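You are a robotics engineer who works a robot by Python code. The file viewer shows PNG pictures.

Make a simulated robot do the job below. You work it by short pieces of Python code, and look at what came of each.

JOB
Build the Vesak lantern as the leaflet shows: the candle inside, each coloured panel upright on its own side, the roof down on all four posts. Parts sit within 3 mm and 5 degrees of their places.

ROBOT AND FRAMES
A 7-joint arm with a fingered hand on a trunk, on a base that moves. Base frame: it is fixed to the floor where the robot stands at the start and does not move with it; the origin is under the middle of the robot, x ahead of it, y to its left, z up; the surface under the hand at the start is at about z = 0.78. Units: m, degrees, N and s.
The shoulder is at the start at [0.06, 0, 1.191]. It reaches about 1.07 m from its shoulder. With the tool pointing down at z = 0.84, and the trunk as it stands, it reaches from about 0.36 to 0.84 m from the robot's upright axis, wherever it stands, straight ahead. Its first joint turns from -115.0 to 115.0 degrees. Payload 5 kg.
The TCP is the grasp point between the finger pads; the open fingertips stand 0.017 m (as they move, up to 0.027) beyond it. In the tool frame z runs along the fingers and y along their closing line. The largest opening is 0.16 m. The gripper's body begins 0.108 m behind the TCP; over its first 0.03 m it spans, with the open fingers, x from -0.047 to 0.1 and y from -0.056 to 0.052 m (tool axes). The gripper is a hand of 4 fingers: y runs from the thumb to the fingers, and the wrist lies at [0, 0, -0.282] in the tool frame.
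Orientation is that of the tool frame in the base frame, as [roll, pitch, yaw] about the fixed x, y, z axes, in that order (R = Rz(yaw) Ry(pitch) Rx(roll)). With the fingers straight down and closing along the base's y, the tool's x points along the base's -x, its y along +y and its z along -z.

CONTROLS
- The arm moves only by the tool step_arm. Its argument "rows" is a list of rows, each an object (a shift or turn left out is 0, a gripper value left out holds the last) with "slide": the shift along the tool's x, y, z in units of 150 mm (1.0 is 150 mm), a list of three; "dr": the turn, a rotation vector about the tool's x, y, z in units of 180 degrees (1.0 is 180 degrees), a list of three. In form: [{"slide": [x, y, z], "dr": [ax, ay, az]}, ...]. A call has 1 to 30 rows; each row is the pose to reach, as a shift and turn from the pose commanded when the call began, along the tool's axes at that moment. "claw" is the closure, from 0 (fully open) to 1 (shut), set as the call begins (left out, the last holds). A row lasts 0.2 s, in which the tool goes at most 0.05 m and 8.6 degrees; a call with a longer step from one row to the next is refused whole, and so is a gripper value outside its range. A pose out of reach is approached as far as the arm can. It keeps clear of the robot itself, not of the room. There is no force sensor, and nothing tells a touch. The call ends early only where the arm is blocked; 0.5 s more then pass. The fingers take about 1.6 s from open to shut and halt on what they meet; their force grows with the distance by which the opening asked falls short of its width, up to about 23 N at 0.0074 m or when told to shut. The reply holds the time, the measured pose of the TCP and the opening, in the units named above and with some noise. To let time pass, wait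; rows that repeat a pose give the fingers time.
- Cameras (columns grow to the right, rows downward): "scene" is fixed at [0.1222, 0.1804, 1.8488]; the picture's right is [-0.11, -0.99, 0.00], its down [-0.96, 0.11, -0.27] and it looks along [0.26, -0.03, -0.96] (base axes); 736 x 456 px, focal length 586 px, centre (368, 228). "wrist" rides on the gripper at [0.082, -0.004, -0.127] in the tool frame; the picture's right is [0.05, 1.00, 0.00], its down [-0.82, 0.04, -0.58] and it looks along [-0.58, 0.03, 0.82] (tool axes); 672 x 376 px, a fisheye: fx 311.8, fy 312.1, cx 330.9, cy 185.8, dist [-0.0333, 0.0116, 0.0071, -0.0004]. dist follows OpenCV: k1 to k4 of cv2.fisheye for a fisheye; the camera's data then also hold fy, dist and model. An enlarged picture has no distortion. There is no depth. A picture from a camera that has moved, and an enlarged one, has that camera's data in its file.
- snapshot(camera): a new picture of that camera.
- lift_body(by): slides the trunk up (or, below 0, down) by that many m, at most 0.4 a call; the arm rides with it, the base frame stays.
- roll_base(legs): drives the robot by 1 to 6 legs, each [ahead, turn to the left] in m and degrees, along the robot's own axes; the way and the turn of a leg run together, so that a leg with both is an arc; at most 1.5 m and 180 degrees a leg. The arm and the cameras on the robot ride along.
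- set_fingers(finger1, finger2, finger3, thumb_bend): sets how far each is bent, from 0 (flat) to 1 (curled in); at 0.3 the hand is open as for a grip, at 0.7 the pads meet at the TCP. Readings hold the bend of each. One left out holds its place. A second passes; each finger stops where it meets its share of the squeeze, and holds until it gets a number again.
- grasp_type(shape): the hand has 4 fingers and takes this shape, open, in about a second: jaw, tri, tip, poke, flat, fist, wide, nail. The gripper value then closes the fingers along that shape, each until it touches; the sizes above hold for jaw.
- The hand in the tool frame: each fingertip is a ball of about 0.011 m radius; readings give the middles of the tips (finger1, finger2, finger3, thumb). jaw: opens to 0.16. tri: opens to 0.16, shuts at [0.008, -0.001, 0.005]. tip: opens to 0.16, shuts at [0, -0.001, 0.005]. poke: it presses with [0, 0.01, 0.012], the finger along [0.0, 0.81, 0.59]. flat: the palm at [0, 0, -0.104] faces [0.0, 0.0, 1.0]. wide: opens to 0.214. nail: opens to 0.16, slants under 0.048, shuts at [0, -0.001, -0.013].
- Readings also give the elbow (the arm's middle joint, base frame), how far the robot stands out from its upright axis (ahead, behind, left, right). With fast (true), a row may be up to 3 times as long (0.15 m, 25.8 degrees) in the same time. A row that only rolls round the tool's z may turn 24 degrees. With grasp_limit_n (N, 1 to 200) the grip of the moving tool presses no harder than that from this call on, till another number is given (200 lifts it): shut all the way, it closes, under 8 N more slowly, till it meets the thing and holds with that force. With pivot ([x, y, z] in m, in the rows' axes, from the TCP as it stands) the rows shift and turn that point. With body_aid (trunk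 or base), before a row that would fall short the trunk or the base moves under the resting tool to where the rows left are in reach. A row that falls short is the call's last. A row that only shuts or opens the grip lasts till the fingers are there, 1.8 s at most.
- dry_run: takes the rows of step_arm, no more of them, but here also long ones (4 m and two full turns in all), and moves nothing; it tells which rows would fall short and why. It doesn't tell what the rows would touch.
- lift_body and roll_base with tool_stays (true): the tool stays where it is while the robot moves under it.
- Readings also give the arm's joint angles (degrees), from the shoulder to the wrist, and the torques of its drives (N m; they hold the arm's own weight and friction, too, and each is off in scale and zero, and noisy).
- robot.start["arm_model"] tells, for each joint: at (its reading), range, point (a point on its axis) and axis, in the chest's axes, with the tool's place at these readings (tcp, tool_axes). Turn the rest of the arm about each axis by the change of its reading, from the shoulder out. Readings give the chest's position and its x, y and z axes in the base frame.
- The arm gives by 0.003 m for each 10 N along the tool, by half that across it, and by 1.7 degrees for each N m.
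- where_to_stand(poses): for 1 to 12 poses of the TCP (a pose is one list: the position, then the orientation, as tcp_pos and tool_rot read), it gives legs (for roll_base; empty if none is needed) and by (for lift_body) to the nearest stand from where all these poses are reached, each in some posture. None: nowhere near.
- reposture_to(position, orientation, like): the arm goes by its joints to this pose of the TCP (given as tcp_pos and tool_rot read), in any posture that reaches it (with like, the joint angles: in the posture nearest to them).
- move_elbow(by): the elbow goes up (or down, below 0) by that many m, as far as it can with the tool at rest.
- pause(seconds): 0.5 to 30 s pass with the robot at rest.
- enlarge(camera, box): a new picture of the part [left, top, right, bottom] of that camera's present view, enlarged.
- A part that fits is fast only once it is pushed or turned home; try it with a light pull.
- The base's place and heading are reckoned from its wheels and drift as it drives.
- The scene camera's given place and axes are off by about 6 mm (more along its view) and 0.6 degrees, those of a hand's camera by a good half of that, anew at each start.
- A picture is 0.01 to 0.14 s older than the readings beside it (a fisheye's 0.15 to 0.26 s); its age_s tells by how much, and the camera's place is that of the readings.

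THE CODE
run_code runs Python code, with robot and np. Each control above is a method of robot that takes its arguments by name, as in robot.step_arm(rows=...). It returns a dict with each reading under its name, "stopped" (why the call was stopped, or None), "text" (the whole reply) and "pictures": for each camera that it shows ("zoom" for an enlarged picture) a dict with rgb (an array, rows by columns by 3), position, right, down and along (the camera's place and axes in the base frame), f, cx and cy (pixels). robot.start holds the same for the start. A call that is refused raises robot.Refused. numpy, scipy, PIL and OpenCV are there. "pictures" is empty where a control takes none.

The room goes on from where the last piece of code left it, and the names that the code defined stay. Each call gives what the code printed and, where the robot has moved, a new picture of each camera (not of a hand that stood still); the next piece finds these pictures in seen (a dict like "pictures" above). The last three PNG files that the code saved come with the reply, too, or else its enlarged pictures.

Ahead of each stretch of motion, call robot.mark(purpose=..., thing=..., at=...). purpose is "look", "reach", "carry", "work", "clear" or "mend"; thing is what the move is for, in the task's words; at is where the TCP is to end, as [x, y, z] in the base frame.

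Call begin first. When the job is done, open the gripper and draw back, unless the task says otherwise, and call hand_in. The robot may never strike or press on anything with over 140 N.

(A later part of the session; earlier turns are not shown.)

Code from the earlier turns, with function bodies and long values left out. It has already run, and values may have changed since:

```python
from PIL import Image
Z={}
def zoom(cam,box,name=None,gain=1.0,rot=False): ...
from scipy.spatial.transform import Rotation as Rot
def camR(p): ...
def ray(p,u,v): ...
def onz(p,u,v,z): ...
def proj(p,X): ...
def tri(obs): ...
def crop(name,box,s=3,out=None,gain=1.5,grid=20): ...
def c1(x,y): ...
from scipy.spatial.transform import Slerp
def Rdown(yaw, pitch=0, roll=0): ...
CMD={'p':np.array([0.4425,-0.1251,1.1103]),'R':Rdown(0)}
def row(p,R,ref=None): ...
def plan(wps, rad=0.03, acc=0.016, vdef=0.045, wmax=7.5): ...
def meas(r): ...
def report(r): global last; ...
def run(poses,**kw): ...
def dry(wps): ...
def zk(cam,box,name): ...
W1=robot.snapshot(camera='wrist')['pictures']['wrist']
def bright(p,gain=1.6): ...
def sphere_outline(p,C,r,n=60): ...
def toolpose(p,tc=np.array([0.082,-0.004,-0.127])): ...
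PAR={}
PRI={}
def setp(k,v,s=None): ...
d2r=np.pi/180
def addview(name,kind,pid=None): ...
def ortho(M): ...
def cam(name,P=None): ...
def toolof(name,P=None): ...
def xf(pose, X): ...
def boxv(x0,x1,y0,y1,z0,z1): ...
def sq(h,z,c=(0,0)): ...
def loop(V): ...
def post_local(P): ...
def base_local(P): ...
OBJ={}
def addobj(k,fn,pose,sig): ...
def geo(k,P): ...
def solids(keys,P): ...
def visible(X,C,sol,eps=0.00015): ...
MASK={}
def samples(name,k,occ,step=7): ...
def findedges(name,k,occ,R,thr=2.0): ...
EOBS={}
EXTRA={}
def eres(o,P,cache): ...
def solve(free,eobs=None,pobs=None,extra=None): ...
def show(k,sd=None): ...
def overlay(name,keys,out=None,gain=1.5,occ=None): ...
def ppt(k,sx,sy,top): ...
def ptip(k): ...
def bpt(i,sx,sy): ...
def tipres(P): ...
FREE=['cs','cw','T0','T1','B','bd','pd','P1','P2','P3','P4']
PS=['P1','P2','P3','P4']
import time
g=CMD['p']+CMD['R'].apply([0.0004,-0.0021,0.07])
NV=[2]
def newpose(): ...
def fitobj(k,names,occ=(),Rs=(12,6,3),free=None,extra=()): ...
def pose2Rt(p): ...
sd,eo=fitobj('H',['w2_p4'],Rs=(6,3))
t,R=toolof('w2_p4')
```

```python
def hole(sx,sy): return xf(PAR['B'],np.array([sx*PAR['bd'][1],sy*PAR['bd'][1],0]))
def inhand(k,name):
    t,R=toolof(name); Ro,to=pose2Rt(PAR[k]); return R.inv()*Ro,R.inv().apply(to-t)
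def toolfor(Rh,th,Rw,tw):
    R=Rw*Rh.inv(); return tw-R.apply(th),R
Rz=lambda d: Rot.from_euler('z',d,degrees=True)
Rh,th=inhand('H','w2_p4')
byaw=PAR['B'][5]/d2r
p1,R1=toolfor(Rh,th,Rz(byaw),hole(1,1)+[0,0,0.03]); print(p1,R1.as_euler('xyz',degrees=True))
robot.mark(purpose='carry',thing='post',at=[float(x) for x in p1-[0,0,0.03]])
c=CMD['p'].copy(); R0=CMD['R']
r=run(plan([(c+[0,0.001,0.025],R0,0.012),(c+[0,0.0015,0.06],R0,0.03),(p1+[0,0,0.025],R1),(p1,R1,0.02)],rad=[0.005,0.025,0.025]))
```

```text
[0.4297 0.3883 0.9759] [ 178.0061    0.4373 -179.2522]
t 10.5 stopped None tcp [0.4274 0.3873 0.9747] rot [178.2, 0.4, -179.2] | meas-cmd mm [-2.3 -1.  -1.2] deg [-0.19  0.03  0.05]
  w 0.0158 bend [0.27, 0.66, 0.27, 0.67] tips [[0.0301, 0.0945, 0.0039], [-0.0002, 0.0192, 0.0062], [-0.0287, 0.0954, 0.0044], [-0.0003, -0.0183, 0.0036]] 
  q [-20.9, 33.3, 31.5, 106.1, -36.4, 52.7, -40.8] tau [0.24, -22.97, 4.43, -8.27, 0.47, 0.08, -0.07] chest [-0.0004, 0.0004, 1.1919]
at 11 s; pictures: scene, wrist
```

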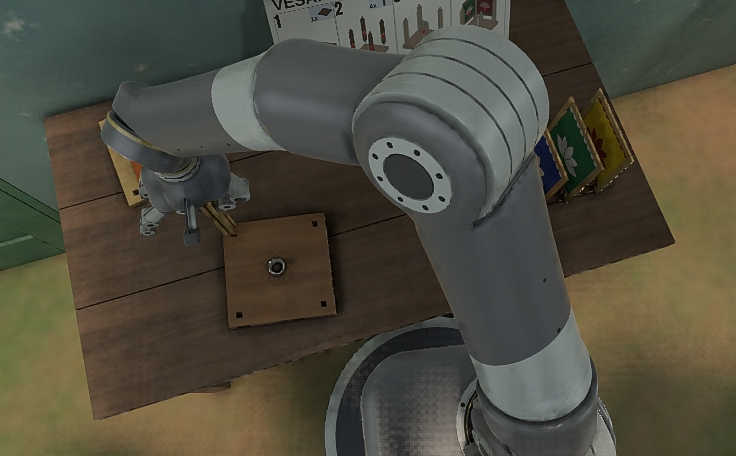

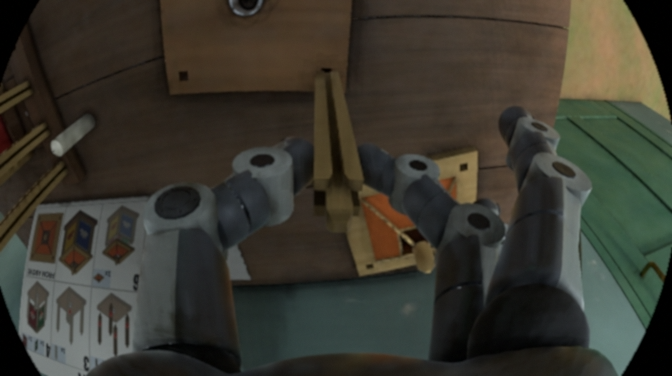

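```python
def Rt2pose(R,t):
    z=R.apply([0,0,1.]); ax=np.cross([0,0,1.],z); n=np.linalg.norm(ax); rv=ax/max(n,1e-12)*np.arctan2(n,z[2])
    return np.r_[t,rv[:2],(Rot.from_rotvec(rv).inv()*R).as_rotvec()[2]]
def wv(box,name,pid): zk('wrist',box,name); addview(name,'w',pid); return name
def sv(box,name): zk('scene',box,name); addview(name,'s'); return name
T=newpose()
wv([270,40,385,200],'w3_h',T); wv([150,0,365,110],'w3_b',T); wv([295,45,360,100],'w3_foot',T); wv([0,60,110,260],'w3_posts',T); wv([335,130,490,285],'w3_roof',T)
sv([170,180,290,255],'s3_h')
t,R=toolof('w3_h'); print(t,CMD['p'])
addobj('H',post_local,Rt2pose(R*Rh,t+R.apply(th)),[.01,.01,.01,.1,.1,.2]); show('H')
overlay('w3_b',['H','B']);overlay('w3_foot',['H','B']);overlay('s3_h',['H','B'])
```

```text
[0.429  0.3881 0.9732] [0.4297 0.3883 0.9759]
H [429.5 389.8 826. ] [-0.21  0.1   0.89]
at 11 s; pictures: w3_b_o.png, w3_foot_o.png, s3_h_o.png
```

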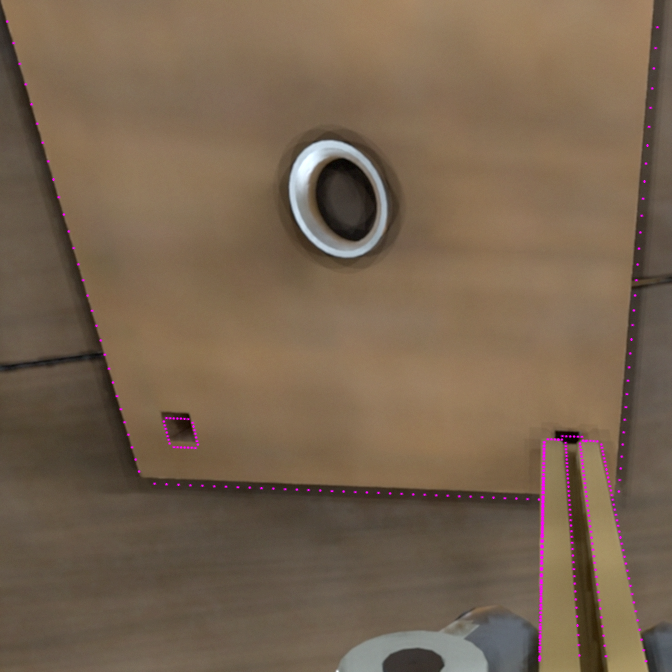

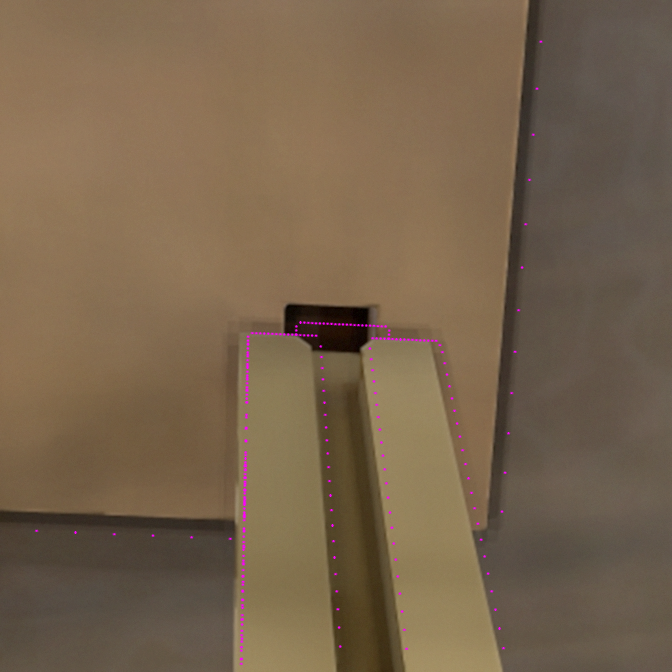

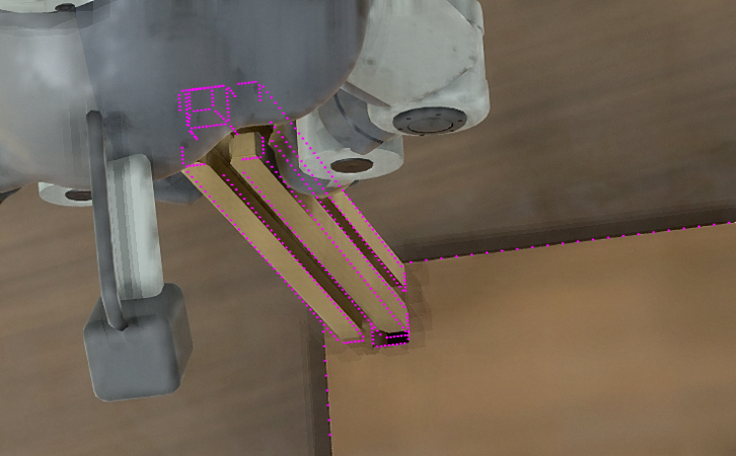

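```python
MASK['s3_h']=[[(0,0),(500,0),(500,135),(410,180),(340,200),(300,195),(268,130),(230,140),(180,175),(200,400),(0,420)]]
# first the view's own pose from the base
sd,eo=fitobj('B',['w3_b'],occ=['H'],Rs=(9,4),free=[T]); show(T,sd)
t,R=toolof('w3_h'); addobj('H',post_local,Rt2pose(R*Rh,t+R.apply(th)),[.01,.01,.01,.1,.1,.2])
sd,eo=fitobj('H',['w3_h','s3_h'],Rs=(8,4,2.5)); show('H',sd)
OBJ['H3']=post_local; setp('H3',PAR['H'].copy(),np.array([.01,.01,.01,.1,.1,.2]))
for n,k,occ in [('w3_b','B',['H3']),('w3_foot','B',['H3']),('s3_h','B',['H3']),('w3_h','H3',[]),('w3_foot','H3',[]),('s3_h','H3',[])]:
    EOBS[n,k]=findedges(n,k,occ,4 if n=='w3_foot' else 2.5)
FREE=FREE+[T,'H3']
t0=time.time(); sd=solve(FREE); print(time.time()-t0)
for k in FREE: show(k,sd)
print({k:(len(o['w']),round(float(np.median(np.abs(eres(o,PAR,{})))),2)) for k,o in EOBS.items()})
print('foot-hole',(xf(PAR['H3'],np.array([0,0,-0.0188]))-hole(1,1))*1000, toolof('w3_h')[0]-CMD['p'])
overlay('w3_posts',PS[:3]);overlay('w3_foot',['H3','B']);overlay('s3_h',['H3','B'])
```

```text
edges [(112, 0.36)]
T3 [1.3 1.1 1.4] [-0.   -0.07  0.08] +- [0.3 0.4 0.5] [0.09 0.09 0.07]
edges [(326, 0.38), (200, 0.79)]
H [430.8 389.9 827.9] [-0.61  0.03  1.07] +- [0.1 0.1 0.3] [0.03 0.06 0.24]
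22.340359687805176
cs [0.7 4.8 4.6] [0.44 0.28 0.07] +- [1.5 1.3 2.4] [0.06 0.06 0.09]
cw [0.4 1.4 2. ] [-0.07 -0.08 -0.22] +- [1.  0.6 2.2] [0.08 0.09 0.1 ]
T0 [-0.3  0.3 -0.8] [ 0.01  0.01 -0.02] +- [0.5 0.5 0.5] [0.06 0.06 0.06]
T1 [ 0.2 -0.8  0.2] [-0.03  0.09 -0.01] +- [0.5 0.5 0.4] [0.06 0.06 0.06]
B [355.4 313.3 798.8] [0.   0.   0.92] +- [1.4 1.1 2. ] [0.  0.  0.1]
bd [94.91 75.02  5.36 20.  ] +- [0.14 0.1  0.04 5.  ]
pd [ 10.05   2.55 169.43   5.04  13.04  18.77   2.81] +- [0.02 0.02 0.43 0.01 0.06 0.08 0.03]
P1 [550.   -4.  799.6] [-0.05  0.01 10.3 ] +- [1.3 1.1 2. ] [0.05 0.07 0.21]
P2 [485.  -15.7 799.8] [-0.04 -0.01 10.25] +- [1.3 1.1 2. ] [0.06 0.07 0.18]
P3 [420.  -27.5 799.7] [-0.04  0.   10.22] +- [1.3 1.1 2. ] [0.05 0.06 0.16]
P4 [355.  -39.4 799.7] [-0.09 -0.03 10.23] +- [1.3 1.1 2. ] [0.06 0.05 0.13]
T3 [0.2 0.5 0.5] [-0.02 -0.11  0.04] +- [0.6 0.6 0.5] [0.07 0.08 0.07]
H3 [430.  389.2 826.1] [-0.72 -0.09  1.01] +- [1.4 1.2 2. ] [0.08 0.1  0.18]
{('wp3', 'P3'): (444, 0.24), ('wp4', 'P4'): (347, 0.32), ('w1_p4', 'P4'): (297, 0.32), ('w1_p321', 'P3'): (124, 0.3), ('w1_p321', 'P2'): (112, 0.34), ('w1_p321', 'P1'): (81, 0.39), ('postsA', 'P1'): (311, 0.19), ('postsA', 'P2'): (172, 0.18), ('postsB', 'P3'): (195, 0.14), ('postsB', 'P4'): (181, 0.08), ('w0_p2', 'P2'): (400, 0.23), ('w0_p1', 'P1'): (391, 0.31), ('base2', 'B'): (204, 0.34), ('base3', 'B'): (114, 0.27), ('wbase', 'B'): (144, 0.26), ('w1_base', 'B'): (155, 0.31), ('w3_b', 'B'): (113, 0.27), ('w3_foot', 'B'): (34, 0.38), ('s3_h', 'B'): (42, 0.13), ('w3_h', 'H3'): (326, 0.29), ('w3_foot', 'H3'): (166, 0.45), ('s3_h', 'H3'): (195, 0.41)}
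foot-hole [ 0.871  -0.5595  8.5069] [-0.0005  0.0004 -0.0022]
at 11 s; pictures: w3_posts_o.png, w3_foot_o.png, s3_h_o.png
```

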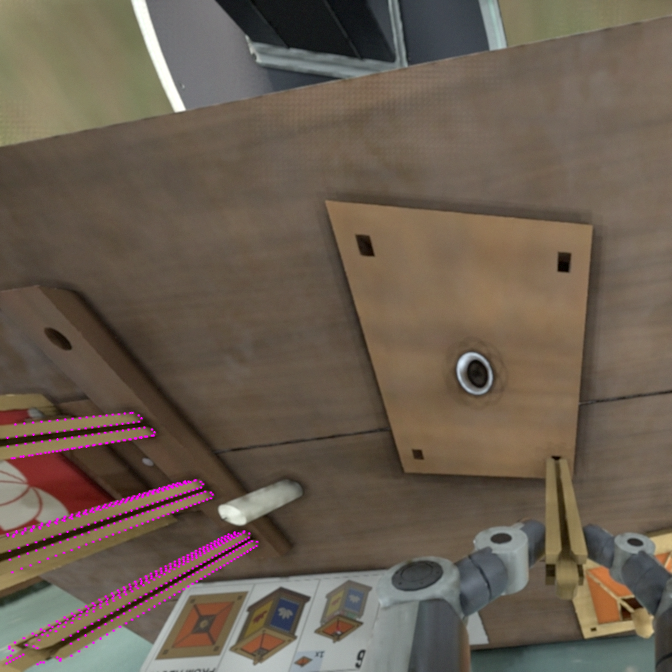

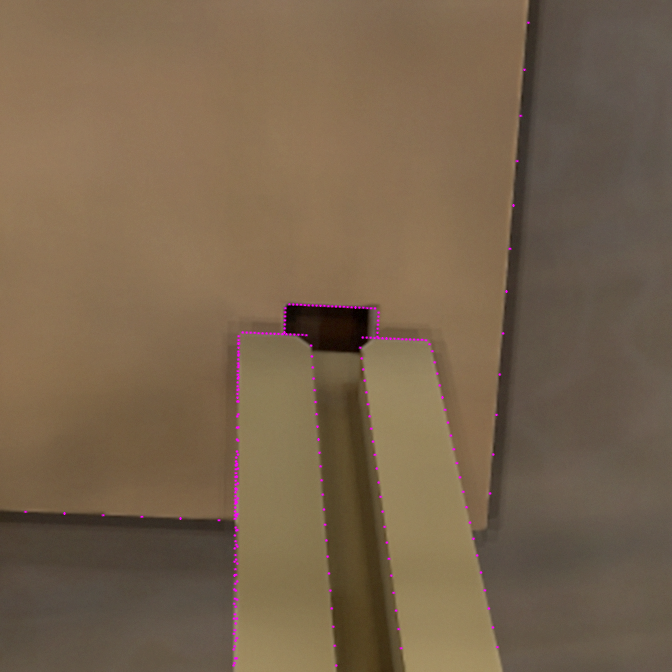

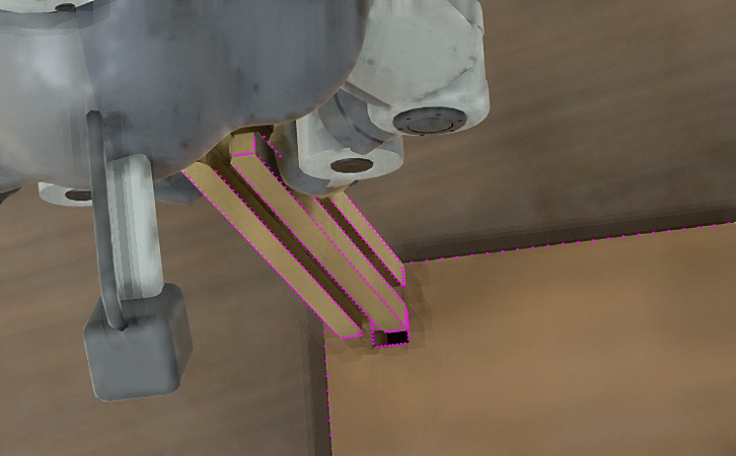

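```python
def moved(k,Rw,tw):
    # command pose that brings object k from its measured pose to (Rw,tw)
    Ro,to=pose2Rt(PAR[k]); dR=Rw*Ro.inv(); return np.array(tw)+dR.apply(CMD['p']-to),dR*CMD['R']
byaw=PAR['B'][5]/d2r
pe,Re=moved('H3',Rz(byaw),hole(1,1)); print(pe,Re.as_euler('xyz',degrees=True))
r=run(plan([(pe+[0,0,0.022],Re,0.004),(pe+[0,0,-0.0005],Re,0.005)],rad=0.002))
def checkpost(tag,k0,sbox=None,mask=None):
    T=newpose(); n1=wv([270,40,385,200],tag+'_h',T); n2=wv([150,0,500,130],tag+'_b',T); n3=wv([295,45,360,100],tag+'_foot',T)
    return T
Rh,th=inhand('H3','w3_h')
T=checkpost('w4','H3'); t,R=toolof('w4_h'); addobj('H',post_local,Rt2pose(R*Rh,t+R.apply(th)),[.01,.01,.01,.1,.1,.2])
sv([170,180,290,255],'s4_h')
sd,eo=fitobj('B',['w4_b','w4_foot'],occ=['H'],Rs=(9,4),free=[T]); show(T,sd)
t,R=toolof('w4_h'); addobj('H',post_local,Rt2pose(R*Rh,t+R.apply(th)),[.01,.01,.01,.1,.1,.2])
sd,eo=fitobj('H',['w4_h'],Rs=(8,4,2.5)); show('H',sd); print((PAR['H'][:3]-hole(1,1))*1000)
overlay('w4_foot',['H','B']);overlay('s4_h',['H','B'])
```

```text
[0.4291 0.3867 0.9486] [ 177.2889    0.3566 -179.342 ]
t 12.2 stopped None tcp [0.4298 0.3868 0.9471] rot [177.2, 0.5, -179.1] | meas-cmd mm [ 0.7  0.1 -1. ] deg [ 0.09 -0.14  0.24]
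  w 0.0159 bend [0.27, 0.66, 0.27, 0.67] tips [[0.0301, 0.0945, 0.0039], [-0.0002, 0.0192, 0.0062], [-0.0287, 0.0954, 0.0044], [-0.0002, -0.0182, 0.0024]] 
  q [-21.0, 35.4, 30.6, 107.7, -36.6, 47.6, -38.6] tau [-0.62, -20.97, 3.6, -7.51, 0.24, 0.06, -0.1] chest [-0.0005, 0.0002, 1.192]
edges [(112, 0.14), (23, 0.39)]
T4 [-0.3 -1.5 -1.9] [-0.05  0.02  0.  ] +- [0.3 0.2 0.2] [0.08 0.09 0.05]
edges [(320, 0.29)]
H [429.4 389.2 799.5] [ 0.34 -0.01  1.38] +- [0.2 0.1 0.5] [0.03 0.08 0.29]
[ 0.2053 -0.3645  0.7262]
at 12 s; pictures: scene, wrist, w4_foot_o.png, s4_h_o.png
```

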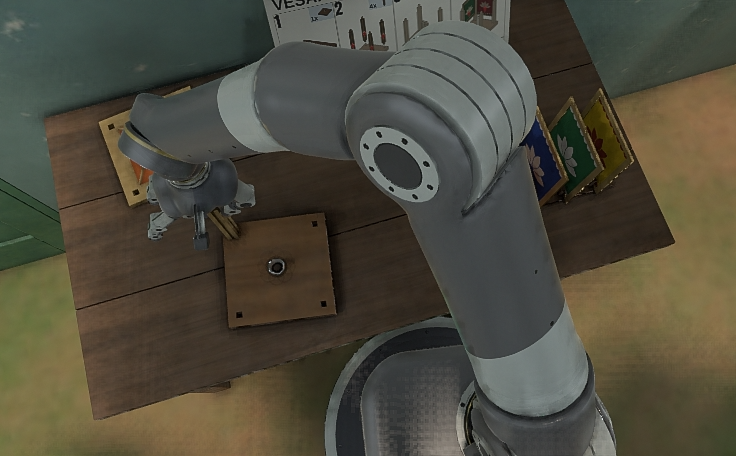

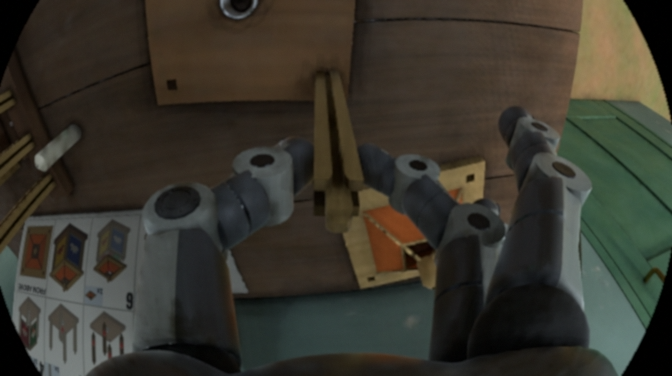

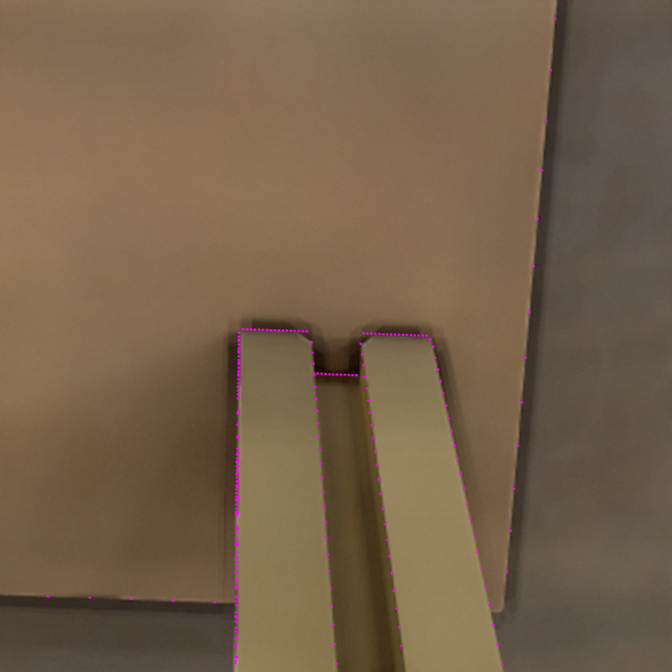

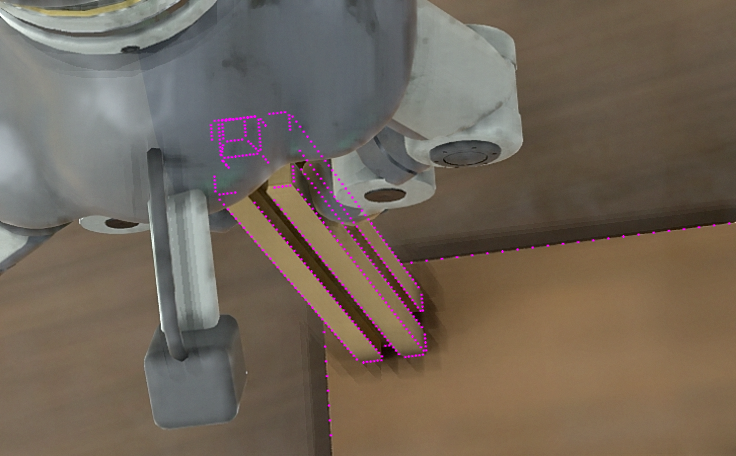

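```python
def release(claw,up,to,rad=None,hold=2):
    c=CMD['p'].copy();R0=CMD['R']
    return run([(c,R0)]*hold+plan([(c+[0,0,up],R0,0.035)]+to,rad=rad or 0.03),claw=claw)
def postgrasp(k):
    R=Rdown(PAR[k][5]/d2r); return np.r_[PAR[k][:2],0.95]-R.apply([0,0.002,0])-[0.0006,0,0],R
g,Rg=postgrasp('P3'); print(g)
robot.mark(purpose='clear',thing='post',at=[float(x) for x in CMD['p']+[0,0,0.09]])
c=CMD['p'].copy();R0=CMD['R']
poses=[(c,R0)]*2+plan([(c+[0,0,0.10],R0,0.035),(g+[0,0,0.10],Rg),(g,Rg,0.03)],rad=0.04)
print(len(poses))
robot.mark(purpose='reach',thing='post',at=[float(x) for x in g])
r=run(poses,claw=0.68)
def pregrasp(tag,k):
    T=newpose(); n=wv([255,40,400,240],tag,T); PRI[T]=(PRI[T][0],PRI[T][1]*2)
    sd,eo=fitobj(k,[n],Rs=(14,7,3),free=[T]); t,R=toolof(n)
    print('true-cmd',(t-CMD['p'])*1000,'post in tool',R.inv().apply(xf(PAR[k],np.array([0,0,0.145]))-t)*1000); overlay(n,[k]); return eo
eo=pregrasp('w5','P3')
```

```text
[ 0.4197 -0.0294  0.95  ]
20
t 17.6 stopped None tcp [ 0.4216 -0.0293  0.9488] rot [179.9, 0.1, -169.6] | meas-cmd mm [ 1.9  0.1 -1.2] deg [ 0.12 -0.08  0.18]
  w 0.0515 bend [0.05, 0.57, 0.02, 0.57] tips [[0.0295, 0.1188, -0.0103], [-0.0004, 0.0357, 0.0057], [-0.0302, 0.1245, -0.0158], [-0.0005, -0.0381, 0.0038]] 
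  q [23.2, 15.9, 19.7, 136.4, -19.2, 33.6, -103.9] tau [-0.36, -15.36, 0.9, -5.98, 0.39, 0.21, -0.1] chest [-0.0004, 0.0003, 1.192]
edges [(280, 0.48)]
true-cmd [ 1.3503 -1.2234  1.551 ] post in tool [0.4617 3.4057 6.8789]
at 18 s; pictures: scene, wrist, w5_o.png
```

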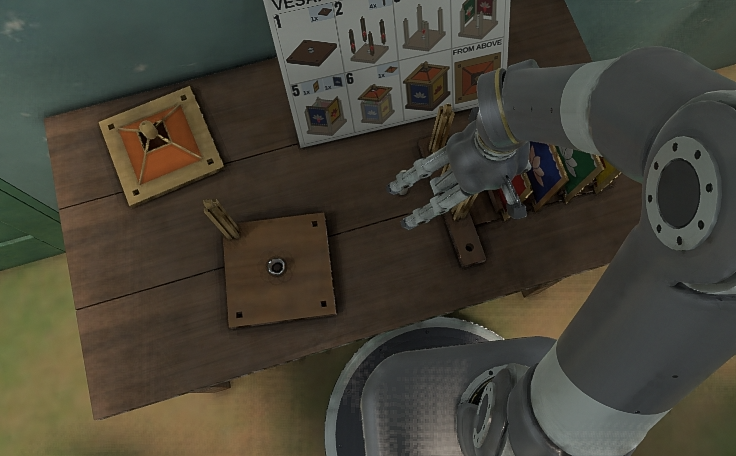

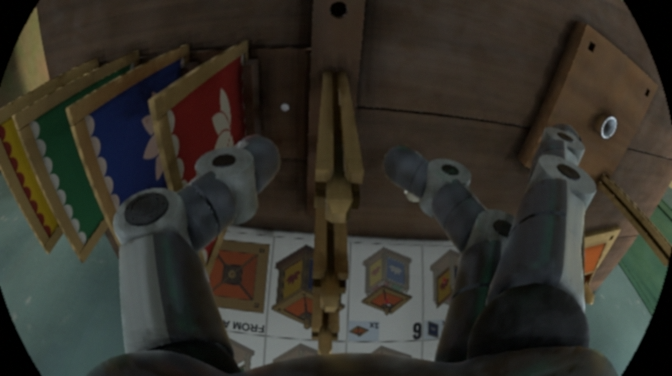

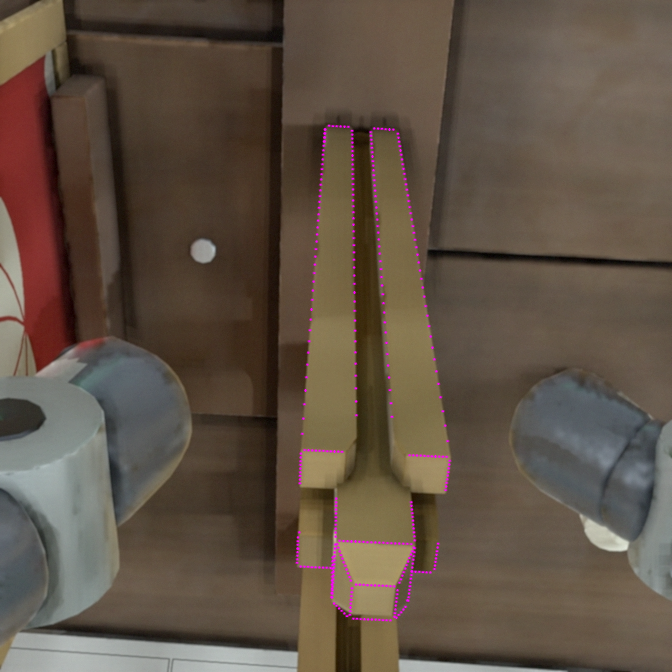

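```python
def grab(tag,k,dy=0,dx=0):
    global Rh,th
    g=CMD['p']+CMD['R'].apply([dx,dy,0]); r=run([(g,CMD['R'])],claw=1.0,grasp_limit_n=15)
    T=newpose(); n=wv([270,40,385,200],tag,T); t,R=toolof(n)
    addobj('H',post_local,Rt2pose(R*Rh0,t+R.apply(th0)),[.01,.01,.01,.1,.1,.2])
    sd,eo=fitobj('H',[n],Rs=(25,12,6,3)); show('H',sd); show(k)
    Rh,th=inhand('H',n); print('in hand',th*1000,np.degrees((Rh*Rot.from_matrix(np.diag([-1.,1,-1]))).as_rotvec())); overlay(n,['H'])
Rh0=Rot.from_matrix(np.diag([-1.,1,-1])); th0=np.array([0,0.002,0.149])
grab('w6','P3',dy=0.0008)
```

```text
t 19.5 stopped None tcp [ 0.4202 -0.0284  0.9487] rot [179.9, 0.2, -169.6] | meas-cmd mm [ 0.6  0.3 -1.3] deg [ 0.13 -0.18  0.18]
  w 0.0167 bend [0.08, 0.68, 0.07, 0.65] tips [[0.0296, 0.1165, -0.0075], [0.0001, 0.0155, 0.0064], [-0.0297, 0.1189, -0.0096], [0.0003, -0.0219, 0.0035]] 
  q [23.1, 15.7, 19.7, 136.6, -19.2, 33.4, -103.7] tau [-0.71, -14.49, 0.97, -6.15, 0.29, 0.25, -0.06] chest [-0.0004, 0.0001, 1.1919]
edges [(100, 1.15)]
H [424.5 -28.7 786.2] [-1.55  1.92  5.41] +- [0.3 0.1 1. ] [0.05 0.16 0.43]
P3 [420.  -27.5 799.7] [-0.04  0.   10.22] 
in hand [ -3.1649  -0.2466 163.4213] [1.3712 2.2914 5.0581]
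at 19 s; pictures: scene, wrist, w6_o.png
```

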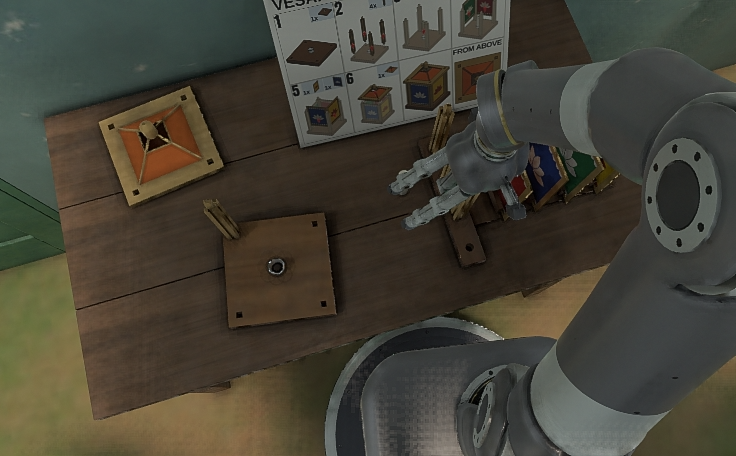

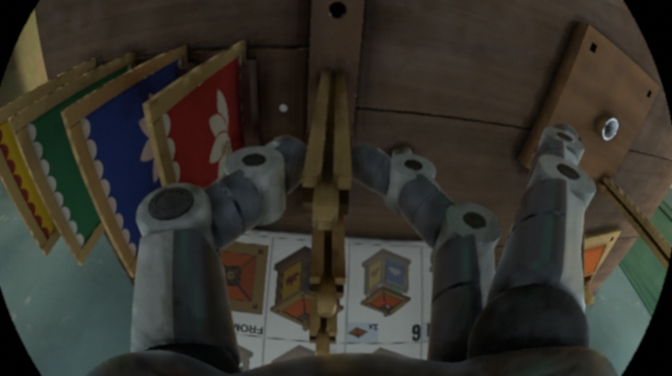

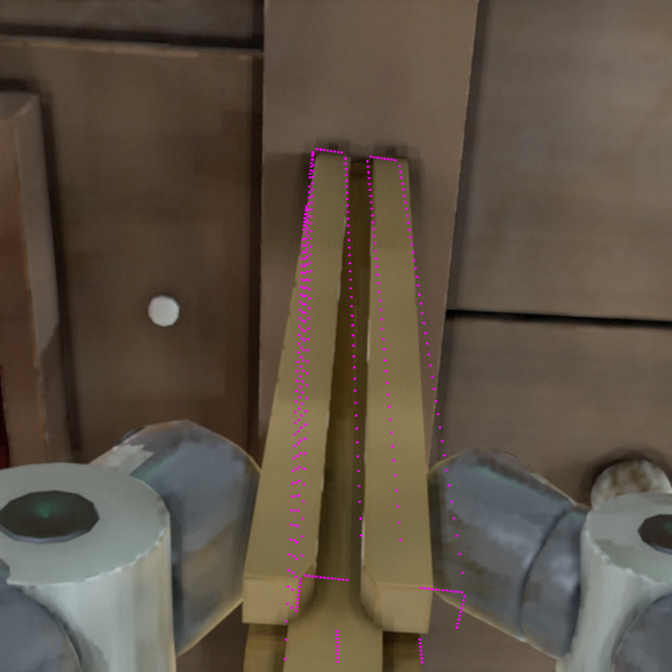

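```python
def fitheld(n,k):
    global Rh,th
    t,R=toolof(n); ft=np.array(last['fingertips']); yg=(ft[1,1]+ft[3,1])/2+0.00175
    best=None
    yb=R.inv().apply(PAR[k][:3]-t)[1]
    for dyb in (0,-0.001,0.001):
        a=np.arctan2(yb+dyb-yg,0.145)
        addobj('H',post_local,Rt2pose(R*Rot.from_rotvec([-a,0,0])*Rh0,t+R.apply([0,yb+dyb,0.149])),[.002,.01,.002,.1,.02,.05])
        for R_ in (14,7,3):
            o=findedges(n,'H',[],R_); sd=solve(['H'],eobs=[o],pobs=[],extra=[])
        sc=(np.abs(eres(o,PAR,{}))<1).sum()
        if best is None or sc>best[0]: best=(sc,PAR['H'].copy())
    PAR['H']=best[1]; print('inliers',best[0]); show('H',sd); show(k)
    Rh,th=inhand('H',n); print('in hand',th*1000,np.degrees((Rh*Rh0).as_rotvec())); overlay(n,['H'])
fitheld('w6','P3')
```

```text
inliers 179
H [420.8 -27.4 801.4] [ 1.19  0.07 10.43] +- [0.2 0.2 0.4] [0.04 0.08 0.59]
P3 [420.  -27.5 799.7] [-0.04  0.   10.22] 
in hand [  0.1648   1.7771 148.1629] [-1.0906  0.03    0.0461]
at 19 s; pictures: w6_o.png
```

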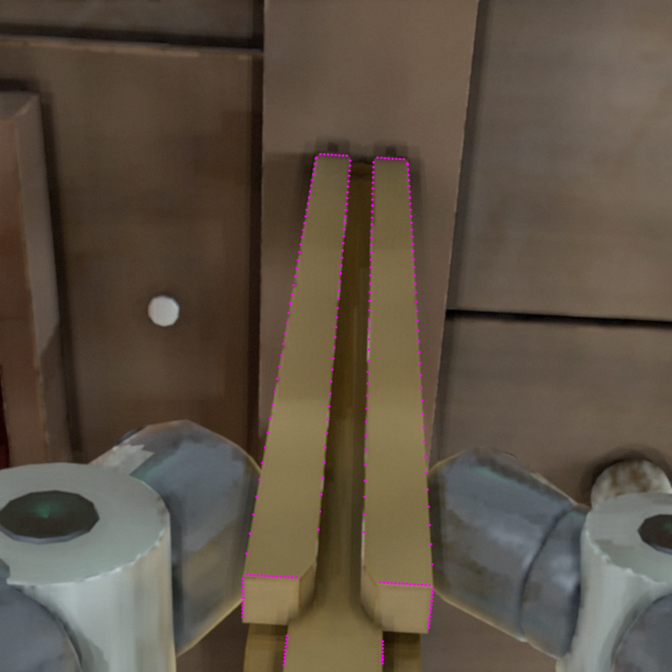

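```python
PLACED=[]
def carrypost(sx,sy,via=None):
    p1,R1=toolfor(Rh,th,Rz(PAR['B'][5]/d2r),hole(sx,sy)+[0,0,0.03])
    robot.mark(purpose='carry',thing='post',at=[float(x) for x in p1-[0,0,0.03]])
    c=CMD['p'].copy(); R0=CMD['R']; ax=pose2Rt(PAR['H'])[0].apply([0,0,1.])
    w=[(c+ax*0.025,R0,0.012),(c+ax*0.06,R0,0.03)]+([(np.array(v),Slerp([0,1],Rot.concatenate([R0,R1]))(0.5)) for v in via] if via else [])+[(p1+[0,0,0.025],R1),(p1,R1,0.02)]
    return run(plan(w,rad=[0.005,0.025]+[0.05]*len(via or [])+[0.025]))
def measpost(tag,sx,sy,k='H',big=True):
    global Rh,th
    T=newpose(); PRI[T]=(PRI[T][0],PRI[T][1]*1.5)
    nh=wv([270,40,385,200],tag+'_h',T); nf=wv([295,45,360,100],tag+'_foot',T)
    uv=proj(cam(nh)|{a:W1[a] for a in ('f','fy','cx','cy','dist','model')},xf(PAR['B'],sq(0.1,0)))
    l,t_=np.maximum(uv.min(0)-5,0); r_,b=np.minimum(uv.max(0)+5,[671,375])
    nb=wv([l,t_,r_,b],tag+'_b',T)
    def seth():
        t,R=toolof(nh); addobj(k,post_local,Rt2pose(R*Rh,t+R.apply(th)),[.01,.01,.01,.1,.1,.2])
    seth(); sd,eob=fitobj('B',[nb,nf],occ=[k]+PLACED,Rs=(8,4,2.5),free=[T]); show(T,sd)
    seth(); sd,eoh=fitobj(k,[nh],Rs=(14,7,3)); show(k,sd)
    Rh,th=inhand(k,nh); print('in hand',th*1000,np.degrees((Rh*Rh0).as_rotvec()),'true-cmd',(toolof(nh)[0]-CMD['p'])*1000)
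    print('shoulder-hole',(PAR[k][:3]-hole(sx,sy))*1000,'foot-hole',(xf(PAR[k],np.array([0,0,-0.0188]))-hole(sx,sy))*1000)
    overlay(nb,[k,'B']+PLACED);overlay(nf,[k,'B'])
    return T,eob,eoh
addobj('Q1',post_local,np.r_[hole(1,1)+[0,0,0.0007],0,0,PAR['B'][5]],[.001,.001,.001,.02,.02,.05]); PLACED.append('Q1')
r=carrypost(-1,1)
T7,eob,eoh=measpost('w7',-1,1)
sv([170,200,350,350],'s7'); overlay('s7',['H','B','Q1'])
```

```text
t 23.4 stopped None tcp [0.2782 0.3895 0.9763] rot [-178.7, 0.1, -178.9] | meas-cmd mm [-1.   1.3 -0.7] deg [-0.21 -0.07  0.13]
  w 0.0131 bend [0.27, 0.69, 0.27, 0.66] tips [[0.0301, 0.0947, 0.0042], [-0.0003, 0.0127, 0.0059], [-0.0303, 0.0945, 0.003], [-0.0001, -0.0187, 0.0024]] 
  q [-28.1, 25.7, 38.1, 120.6, -37.4, 49.5, -21.9] tau [-0.43, -18.05, 3.46, -7.81, 0.31, 0.11, -0.05] chest [0.0003, -0.0001, 1.194]
Traceback (most recent call last):
  File "code26", line 26, in <module>
    T7,eob,eoh=measpost('w7',-1,1)
               ~~~~~~~~^^^^^^^^^^^
  File "code26", line 11, in measpost
    T=newpose(); PRI[T]=(PRI[T][0],PRI[T][1]*1.5)
                         ~~~^^^
KeyError: 'T7'
at 23 s; pictures: scene, wrist
```

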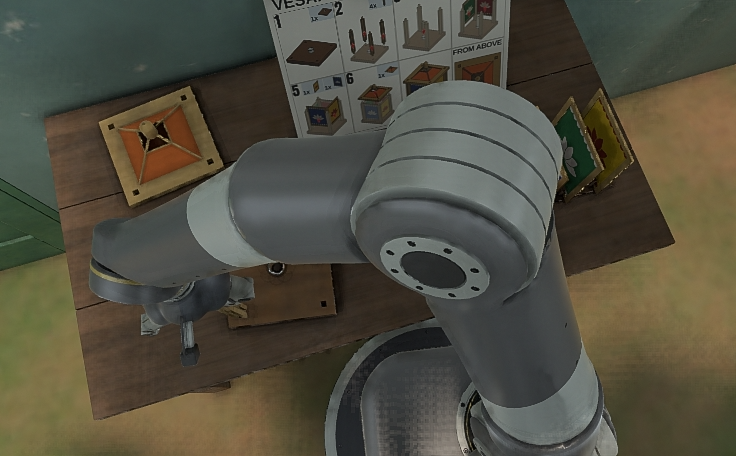

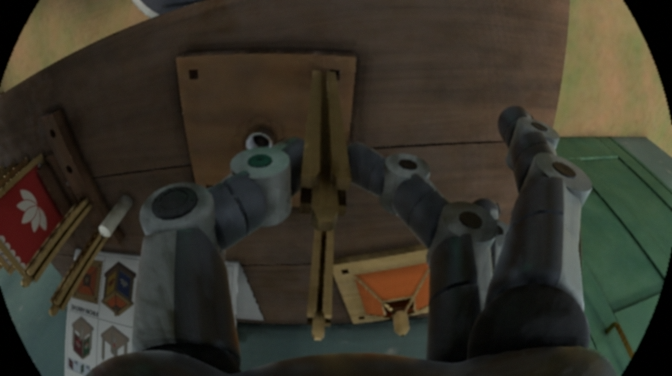

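```python
def newpose(s=1.5):
    NV[0]+=1; T='T%d'%NV[0]; setp(T,np.zeros(6),np.r_[[.0007]*3,[.1*d2r]*3]*s); return T
def bestfit(k,names,inits,sig,Rs=(14,7,3),occ=(),fn=post_local):
    best=None
    for p0 in inits:
        addobj(k,fn,p0,sig)
        for R_ in Rs:
            eo=[o for o in (findedges(n,k,occ,R_) for n in names) if o]; sd=solve([k],eobs=eo,pobs=[],extra=[])
        sc=sum((np.abs(eres(o,PAR,{}))<1).sum() for o in eo)
        if best is None or sc>best[0]: best=(sc,PAR[k].copy(),sd,eo,sum(len(o['w']) for o in eo))
    setp(k,best[1],np.array(sig)); print('inliers',best[0],'of',best[4]); return best[2],best[3]
def measpost(tag,sx,sy,k='H'):
    global Rh,th
    T=newpose()
    nh=wv([270,40,385,200],tag+'_h',T); nf=wv([295,45,360,100],tag+'_foot',T)
    uv=proj(cam(nh)|{a:W1[a] for a in ('f','fy','cx','cy','dist','model')},xf(PAR['B'],sq(0.1,0)))
    l,t_=np.maximum(uv.min(0)-5,0); r_,b=np.minimum(uv.max(0)+5,[671,375])
    nb=wv([l,t_,r_,b],tag+'_b',T)
    def hp(a=0,dy=0):
        t,R=toolof(nh); A=Rot.from_rotvec([a*d2r,0,0]); return Rt2pose(R*A*Rh,t+R.apply(A.apply(th)+[0,dy,0]))
    addobj(k,post_local,hp(),[.01,.01,.01,.1,.1,.2]); sd,eob=fitobj('B',[nb],occ=[k]+PLACED,Rs=(8,4,2.5),free=[T]); show(T,sd)
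    sd,eoh=bestfit(k,[nh],[hp(a,dy) for a in (0,-1,1,-2,2) for dy in (0,)],[.005,.01,.004,.1,.1,.2]); show(k,sd)
    Rh,th=inhand(k,nh); print('in hand',th*1000,np.degrees((Rh*Rh0).as_rotvec()),'true-cmd',(toolof(nh)[0]-CMD['p'])*1000)
    print('shoulder-hole',(PAR[k][:3]-hole(sx,sy))*1000,'foot-hole',(xf(PAR[k],np.array([0,0,-0.0188]))-hole(sx,sy))*1000)
    overlay(nb,[k,'B']+PLACED);overlay(nh,[k,'B'])
    return T,eob,eoh
T7,eob,eoh=measpost('w7',-1,1)
sv([190,250,310,335],'s7'); overlay('s7',['H','B'])
```

```text
edges [(132, 0.17)]
T8 [-0.7  0.6 -0.5] [0.04 0.01 0.02] +- [0.3 0.4 0.4] [0.12 0.1  0.06]
inliers 171 of 188
H [278.3 377.1 828.3] [-2.74 -0.29 -1.47] +- [0.1 0.1 0.4] [0.04 0.08 0.53]
in hand [  0.3112  -6.9275 146.6533] [ 1.5294 -0.212   2.6958] true-cmd [-0.9494 -1.022  -2.2066]
shoulder-hole [ -0.8358 -10.0105  29.4894] foot-hole [ -0.7409 -10.9098  10.7112]
at 23 s; pictures: w7_b_o.png, w7_h_o.png, s7_o.png
```

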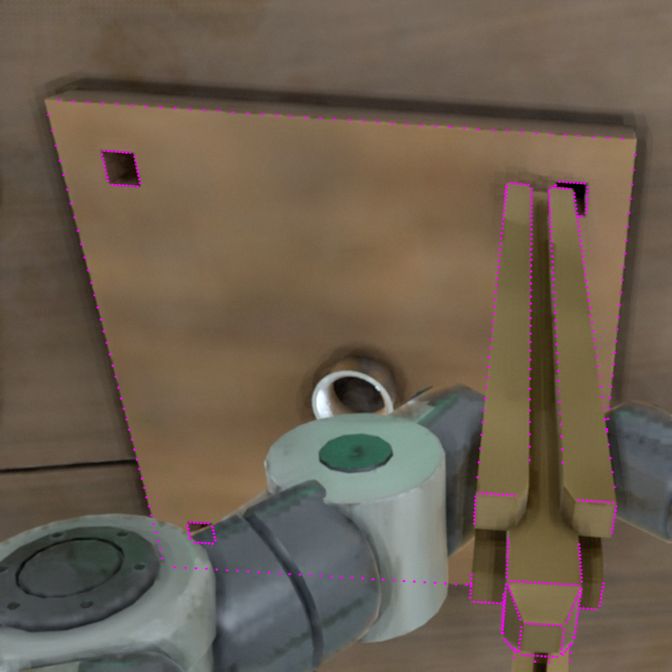

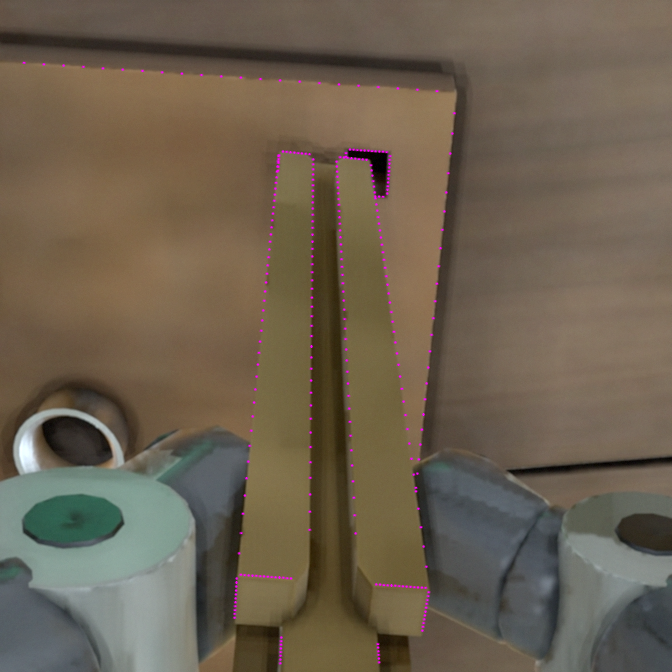

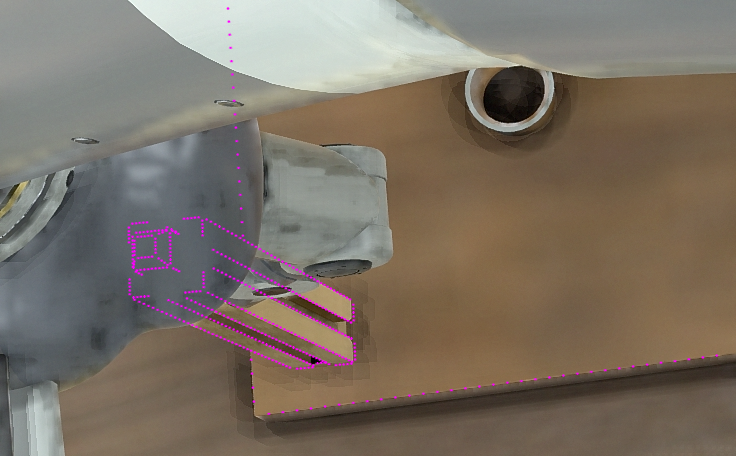

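```python
def insertpost(tag,sx,sy):
    pe,Re=moved('H',Rz(PAR['B'][5]/d2r),hole(sx,sy))
    r=run(plan([(pe+[0,0,0.025],Re,0.006),(pe+[0,0,0.0002],Re,0.005)],rad=0.002))
    return measpost(tag,sx,sy)
T8,eob,eoh=insertpost('w8',-1,1)
```

```text
t 25.6 stopped None tcp [0.2826 0.3903 0.9516] rot [178.2, 0.1, -176.7] | meas-cmd mm [ 1.9 -0.8  3.6] deg [ 0.16 -0.3  -0.07]
  w 0.0142 bend [0.27, 0.69, 0.27, 0.66] tips [[0.0301, 0.0947, 0.0042], [-0.0004, 0.0141, 0.0048], [-0.0303, 0.0945, 0.003], [-0.0002, -0.0201, 0.0036]] 
  q [-27.5, 27.9, 37.1, 122.6, -37.9, 41.8, -20.7] tau [-0.1, -15.05, 2.77, -4.84, 0.27, 0.05, -0.08] chest [0.0003, -0.0003, 1.194]
edges [(120, 0.24)]
T9 [-0.8 -0.5 -1.3] [ 0.04  0.   -0.09] +- [0.3 0.4 0.4] [0.13 0.12 0.07]
inliers 250 of 280
H [281.9 387.7 807.1] [ 0.42 -0.41 -1.61] +- [0.2 0.1 0.6] [0.03 0.15 0.31]
in hand [  0.479   -7.0281 142.8892] [ 1.4457 -0.385   4.9129] true-cmd [ 1.309  -1.0321  2.1521]
shoulder-hole [2.7313 0.5535 8.3425] foot-hole [  2.865    0.6905 -10.4565]
at 26 s; pictures: scene, wrist, w8_b_o.png, w8_h_o.png
```

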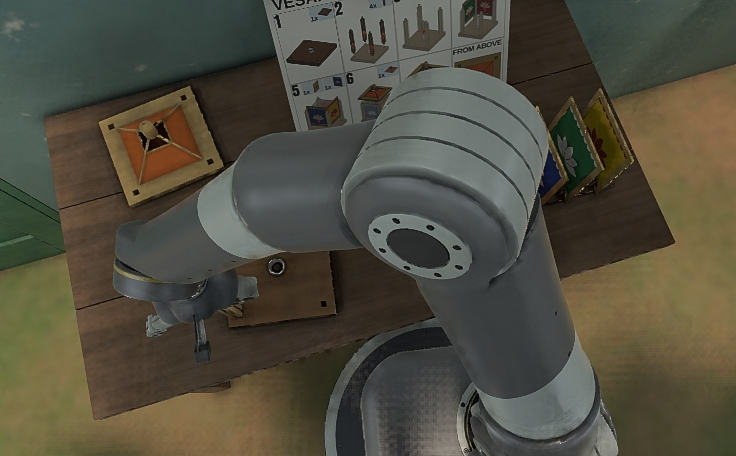

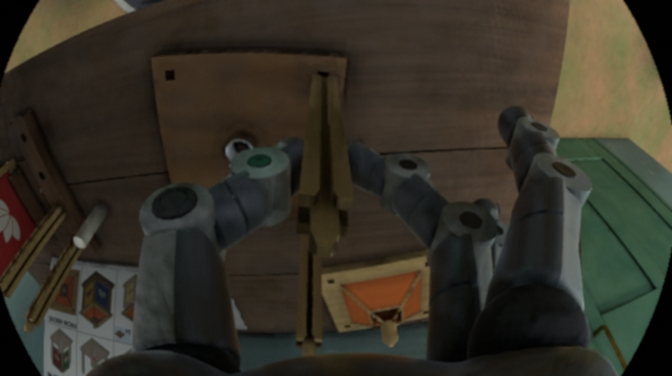

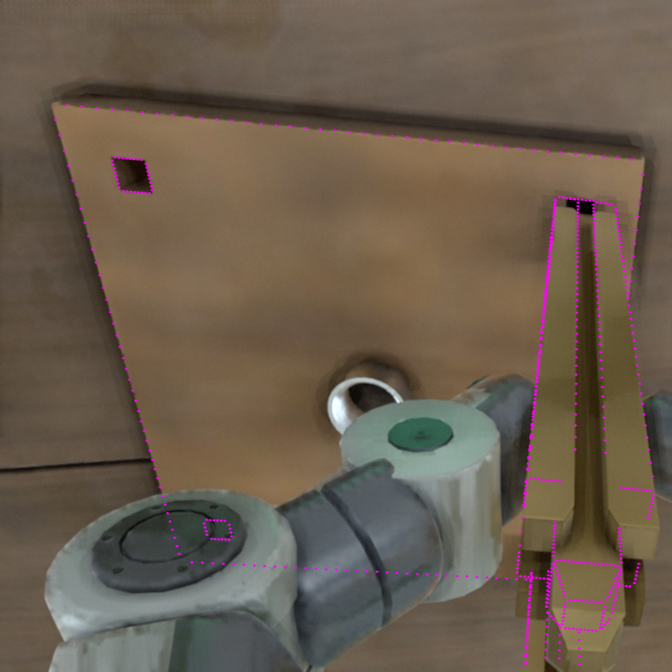

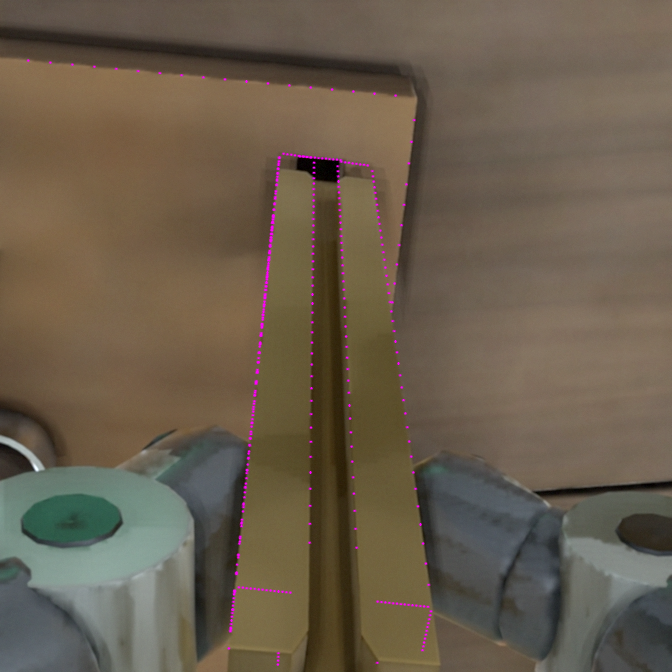

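```python
nh=wv([270,40,385,260],'w8_h2',T8); 
addobj('H',post_local,PAR['H']+[0,0,0.01,0,0,0],[.01,.01,.02,.1,.1,.2])
solve(['H'],eobs=[],pobs=[('w8_h',ppt('H',-1,-1,1),(231,649),2),('w8_h',ppt('H',-1,1,1),(440,662),2),('w8_h',ppt('H',-1,-1,0),(279,169),2),('w8_h',ppt('H',-1,1,0),(375,178),2)],extra=[])
sd,eo=fitobj('H',['w8_h','w8_h2'],Rs=(6,3)); show('H',sd)
print('shoulder-hole',(PAR['H'][:3]-hole(-1,1))*1000,'foot-hole',(xf(PAR['H'],np.array([0,0,-0.0188]))-hole(-1,1))*1000)
Rh,th=inhand('H','w8_h'); print('in hand',th*1000,np.degrees((Rh*Rh0).as_rotvec()))
sv([190,280,270,335],'s8'); overlay('w8_h2',['H','B']); overlay('s8',['H','B']); Image.fromarray(bright(Z['w8_foot'],1.8)).save('f.png')
```

```text
edges [(221, 0.39), (317, 0.36)]
H [282.4 387.7 816.6] [ 0.37 -0.45 -0.6 ] +- [0.1 0.1 0.2] [0.02 0.05 0.18]
shoulder-hole [ 3.2219  0.572  17.7839] foot-hole [ 3.3688  0.6947 -1.0151]
in hand [ -0.0296  -6.7326 133.4533] [ 1.4933 -0.4117  3.9029]
at 26 s; pictures: w8_h2_o.png, s8_o.png, f.png
```

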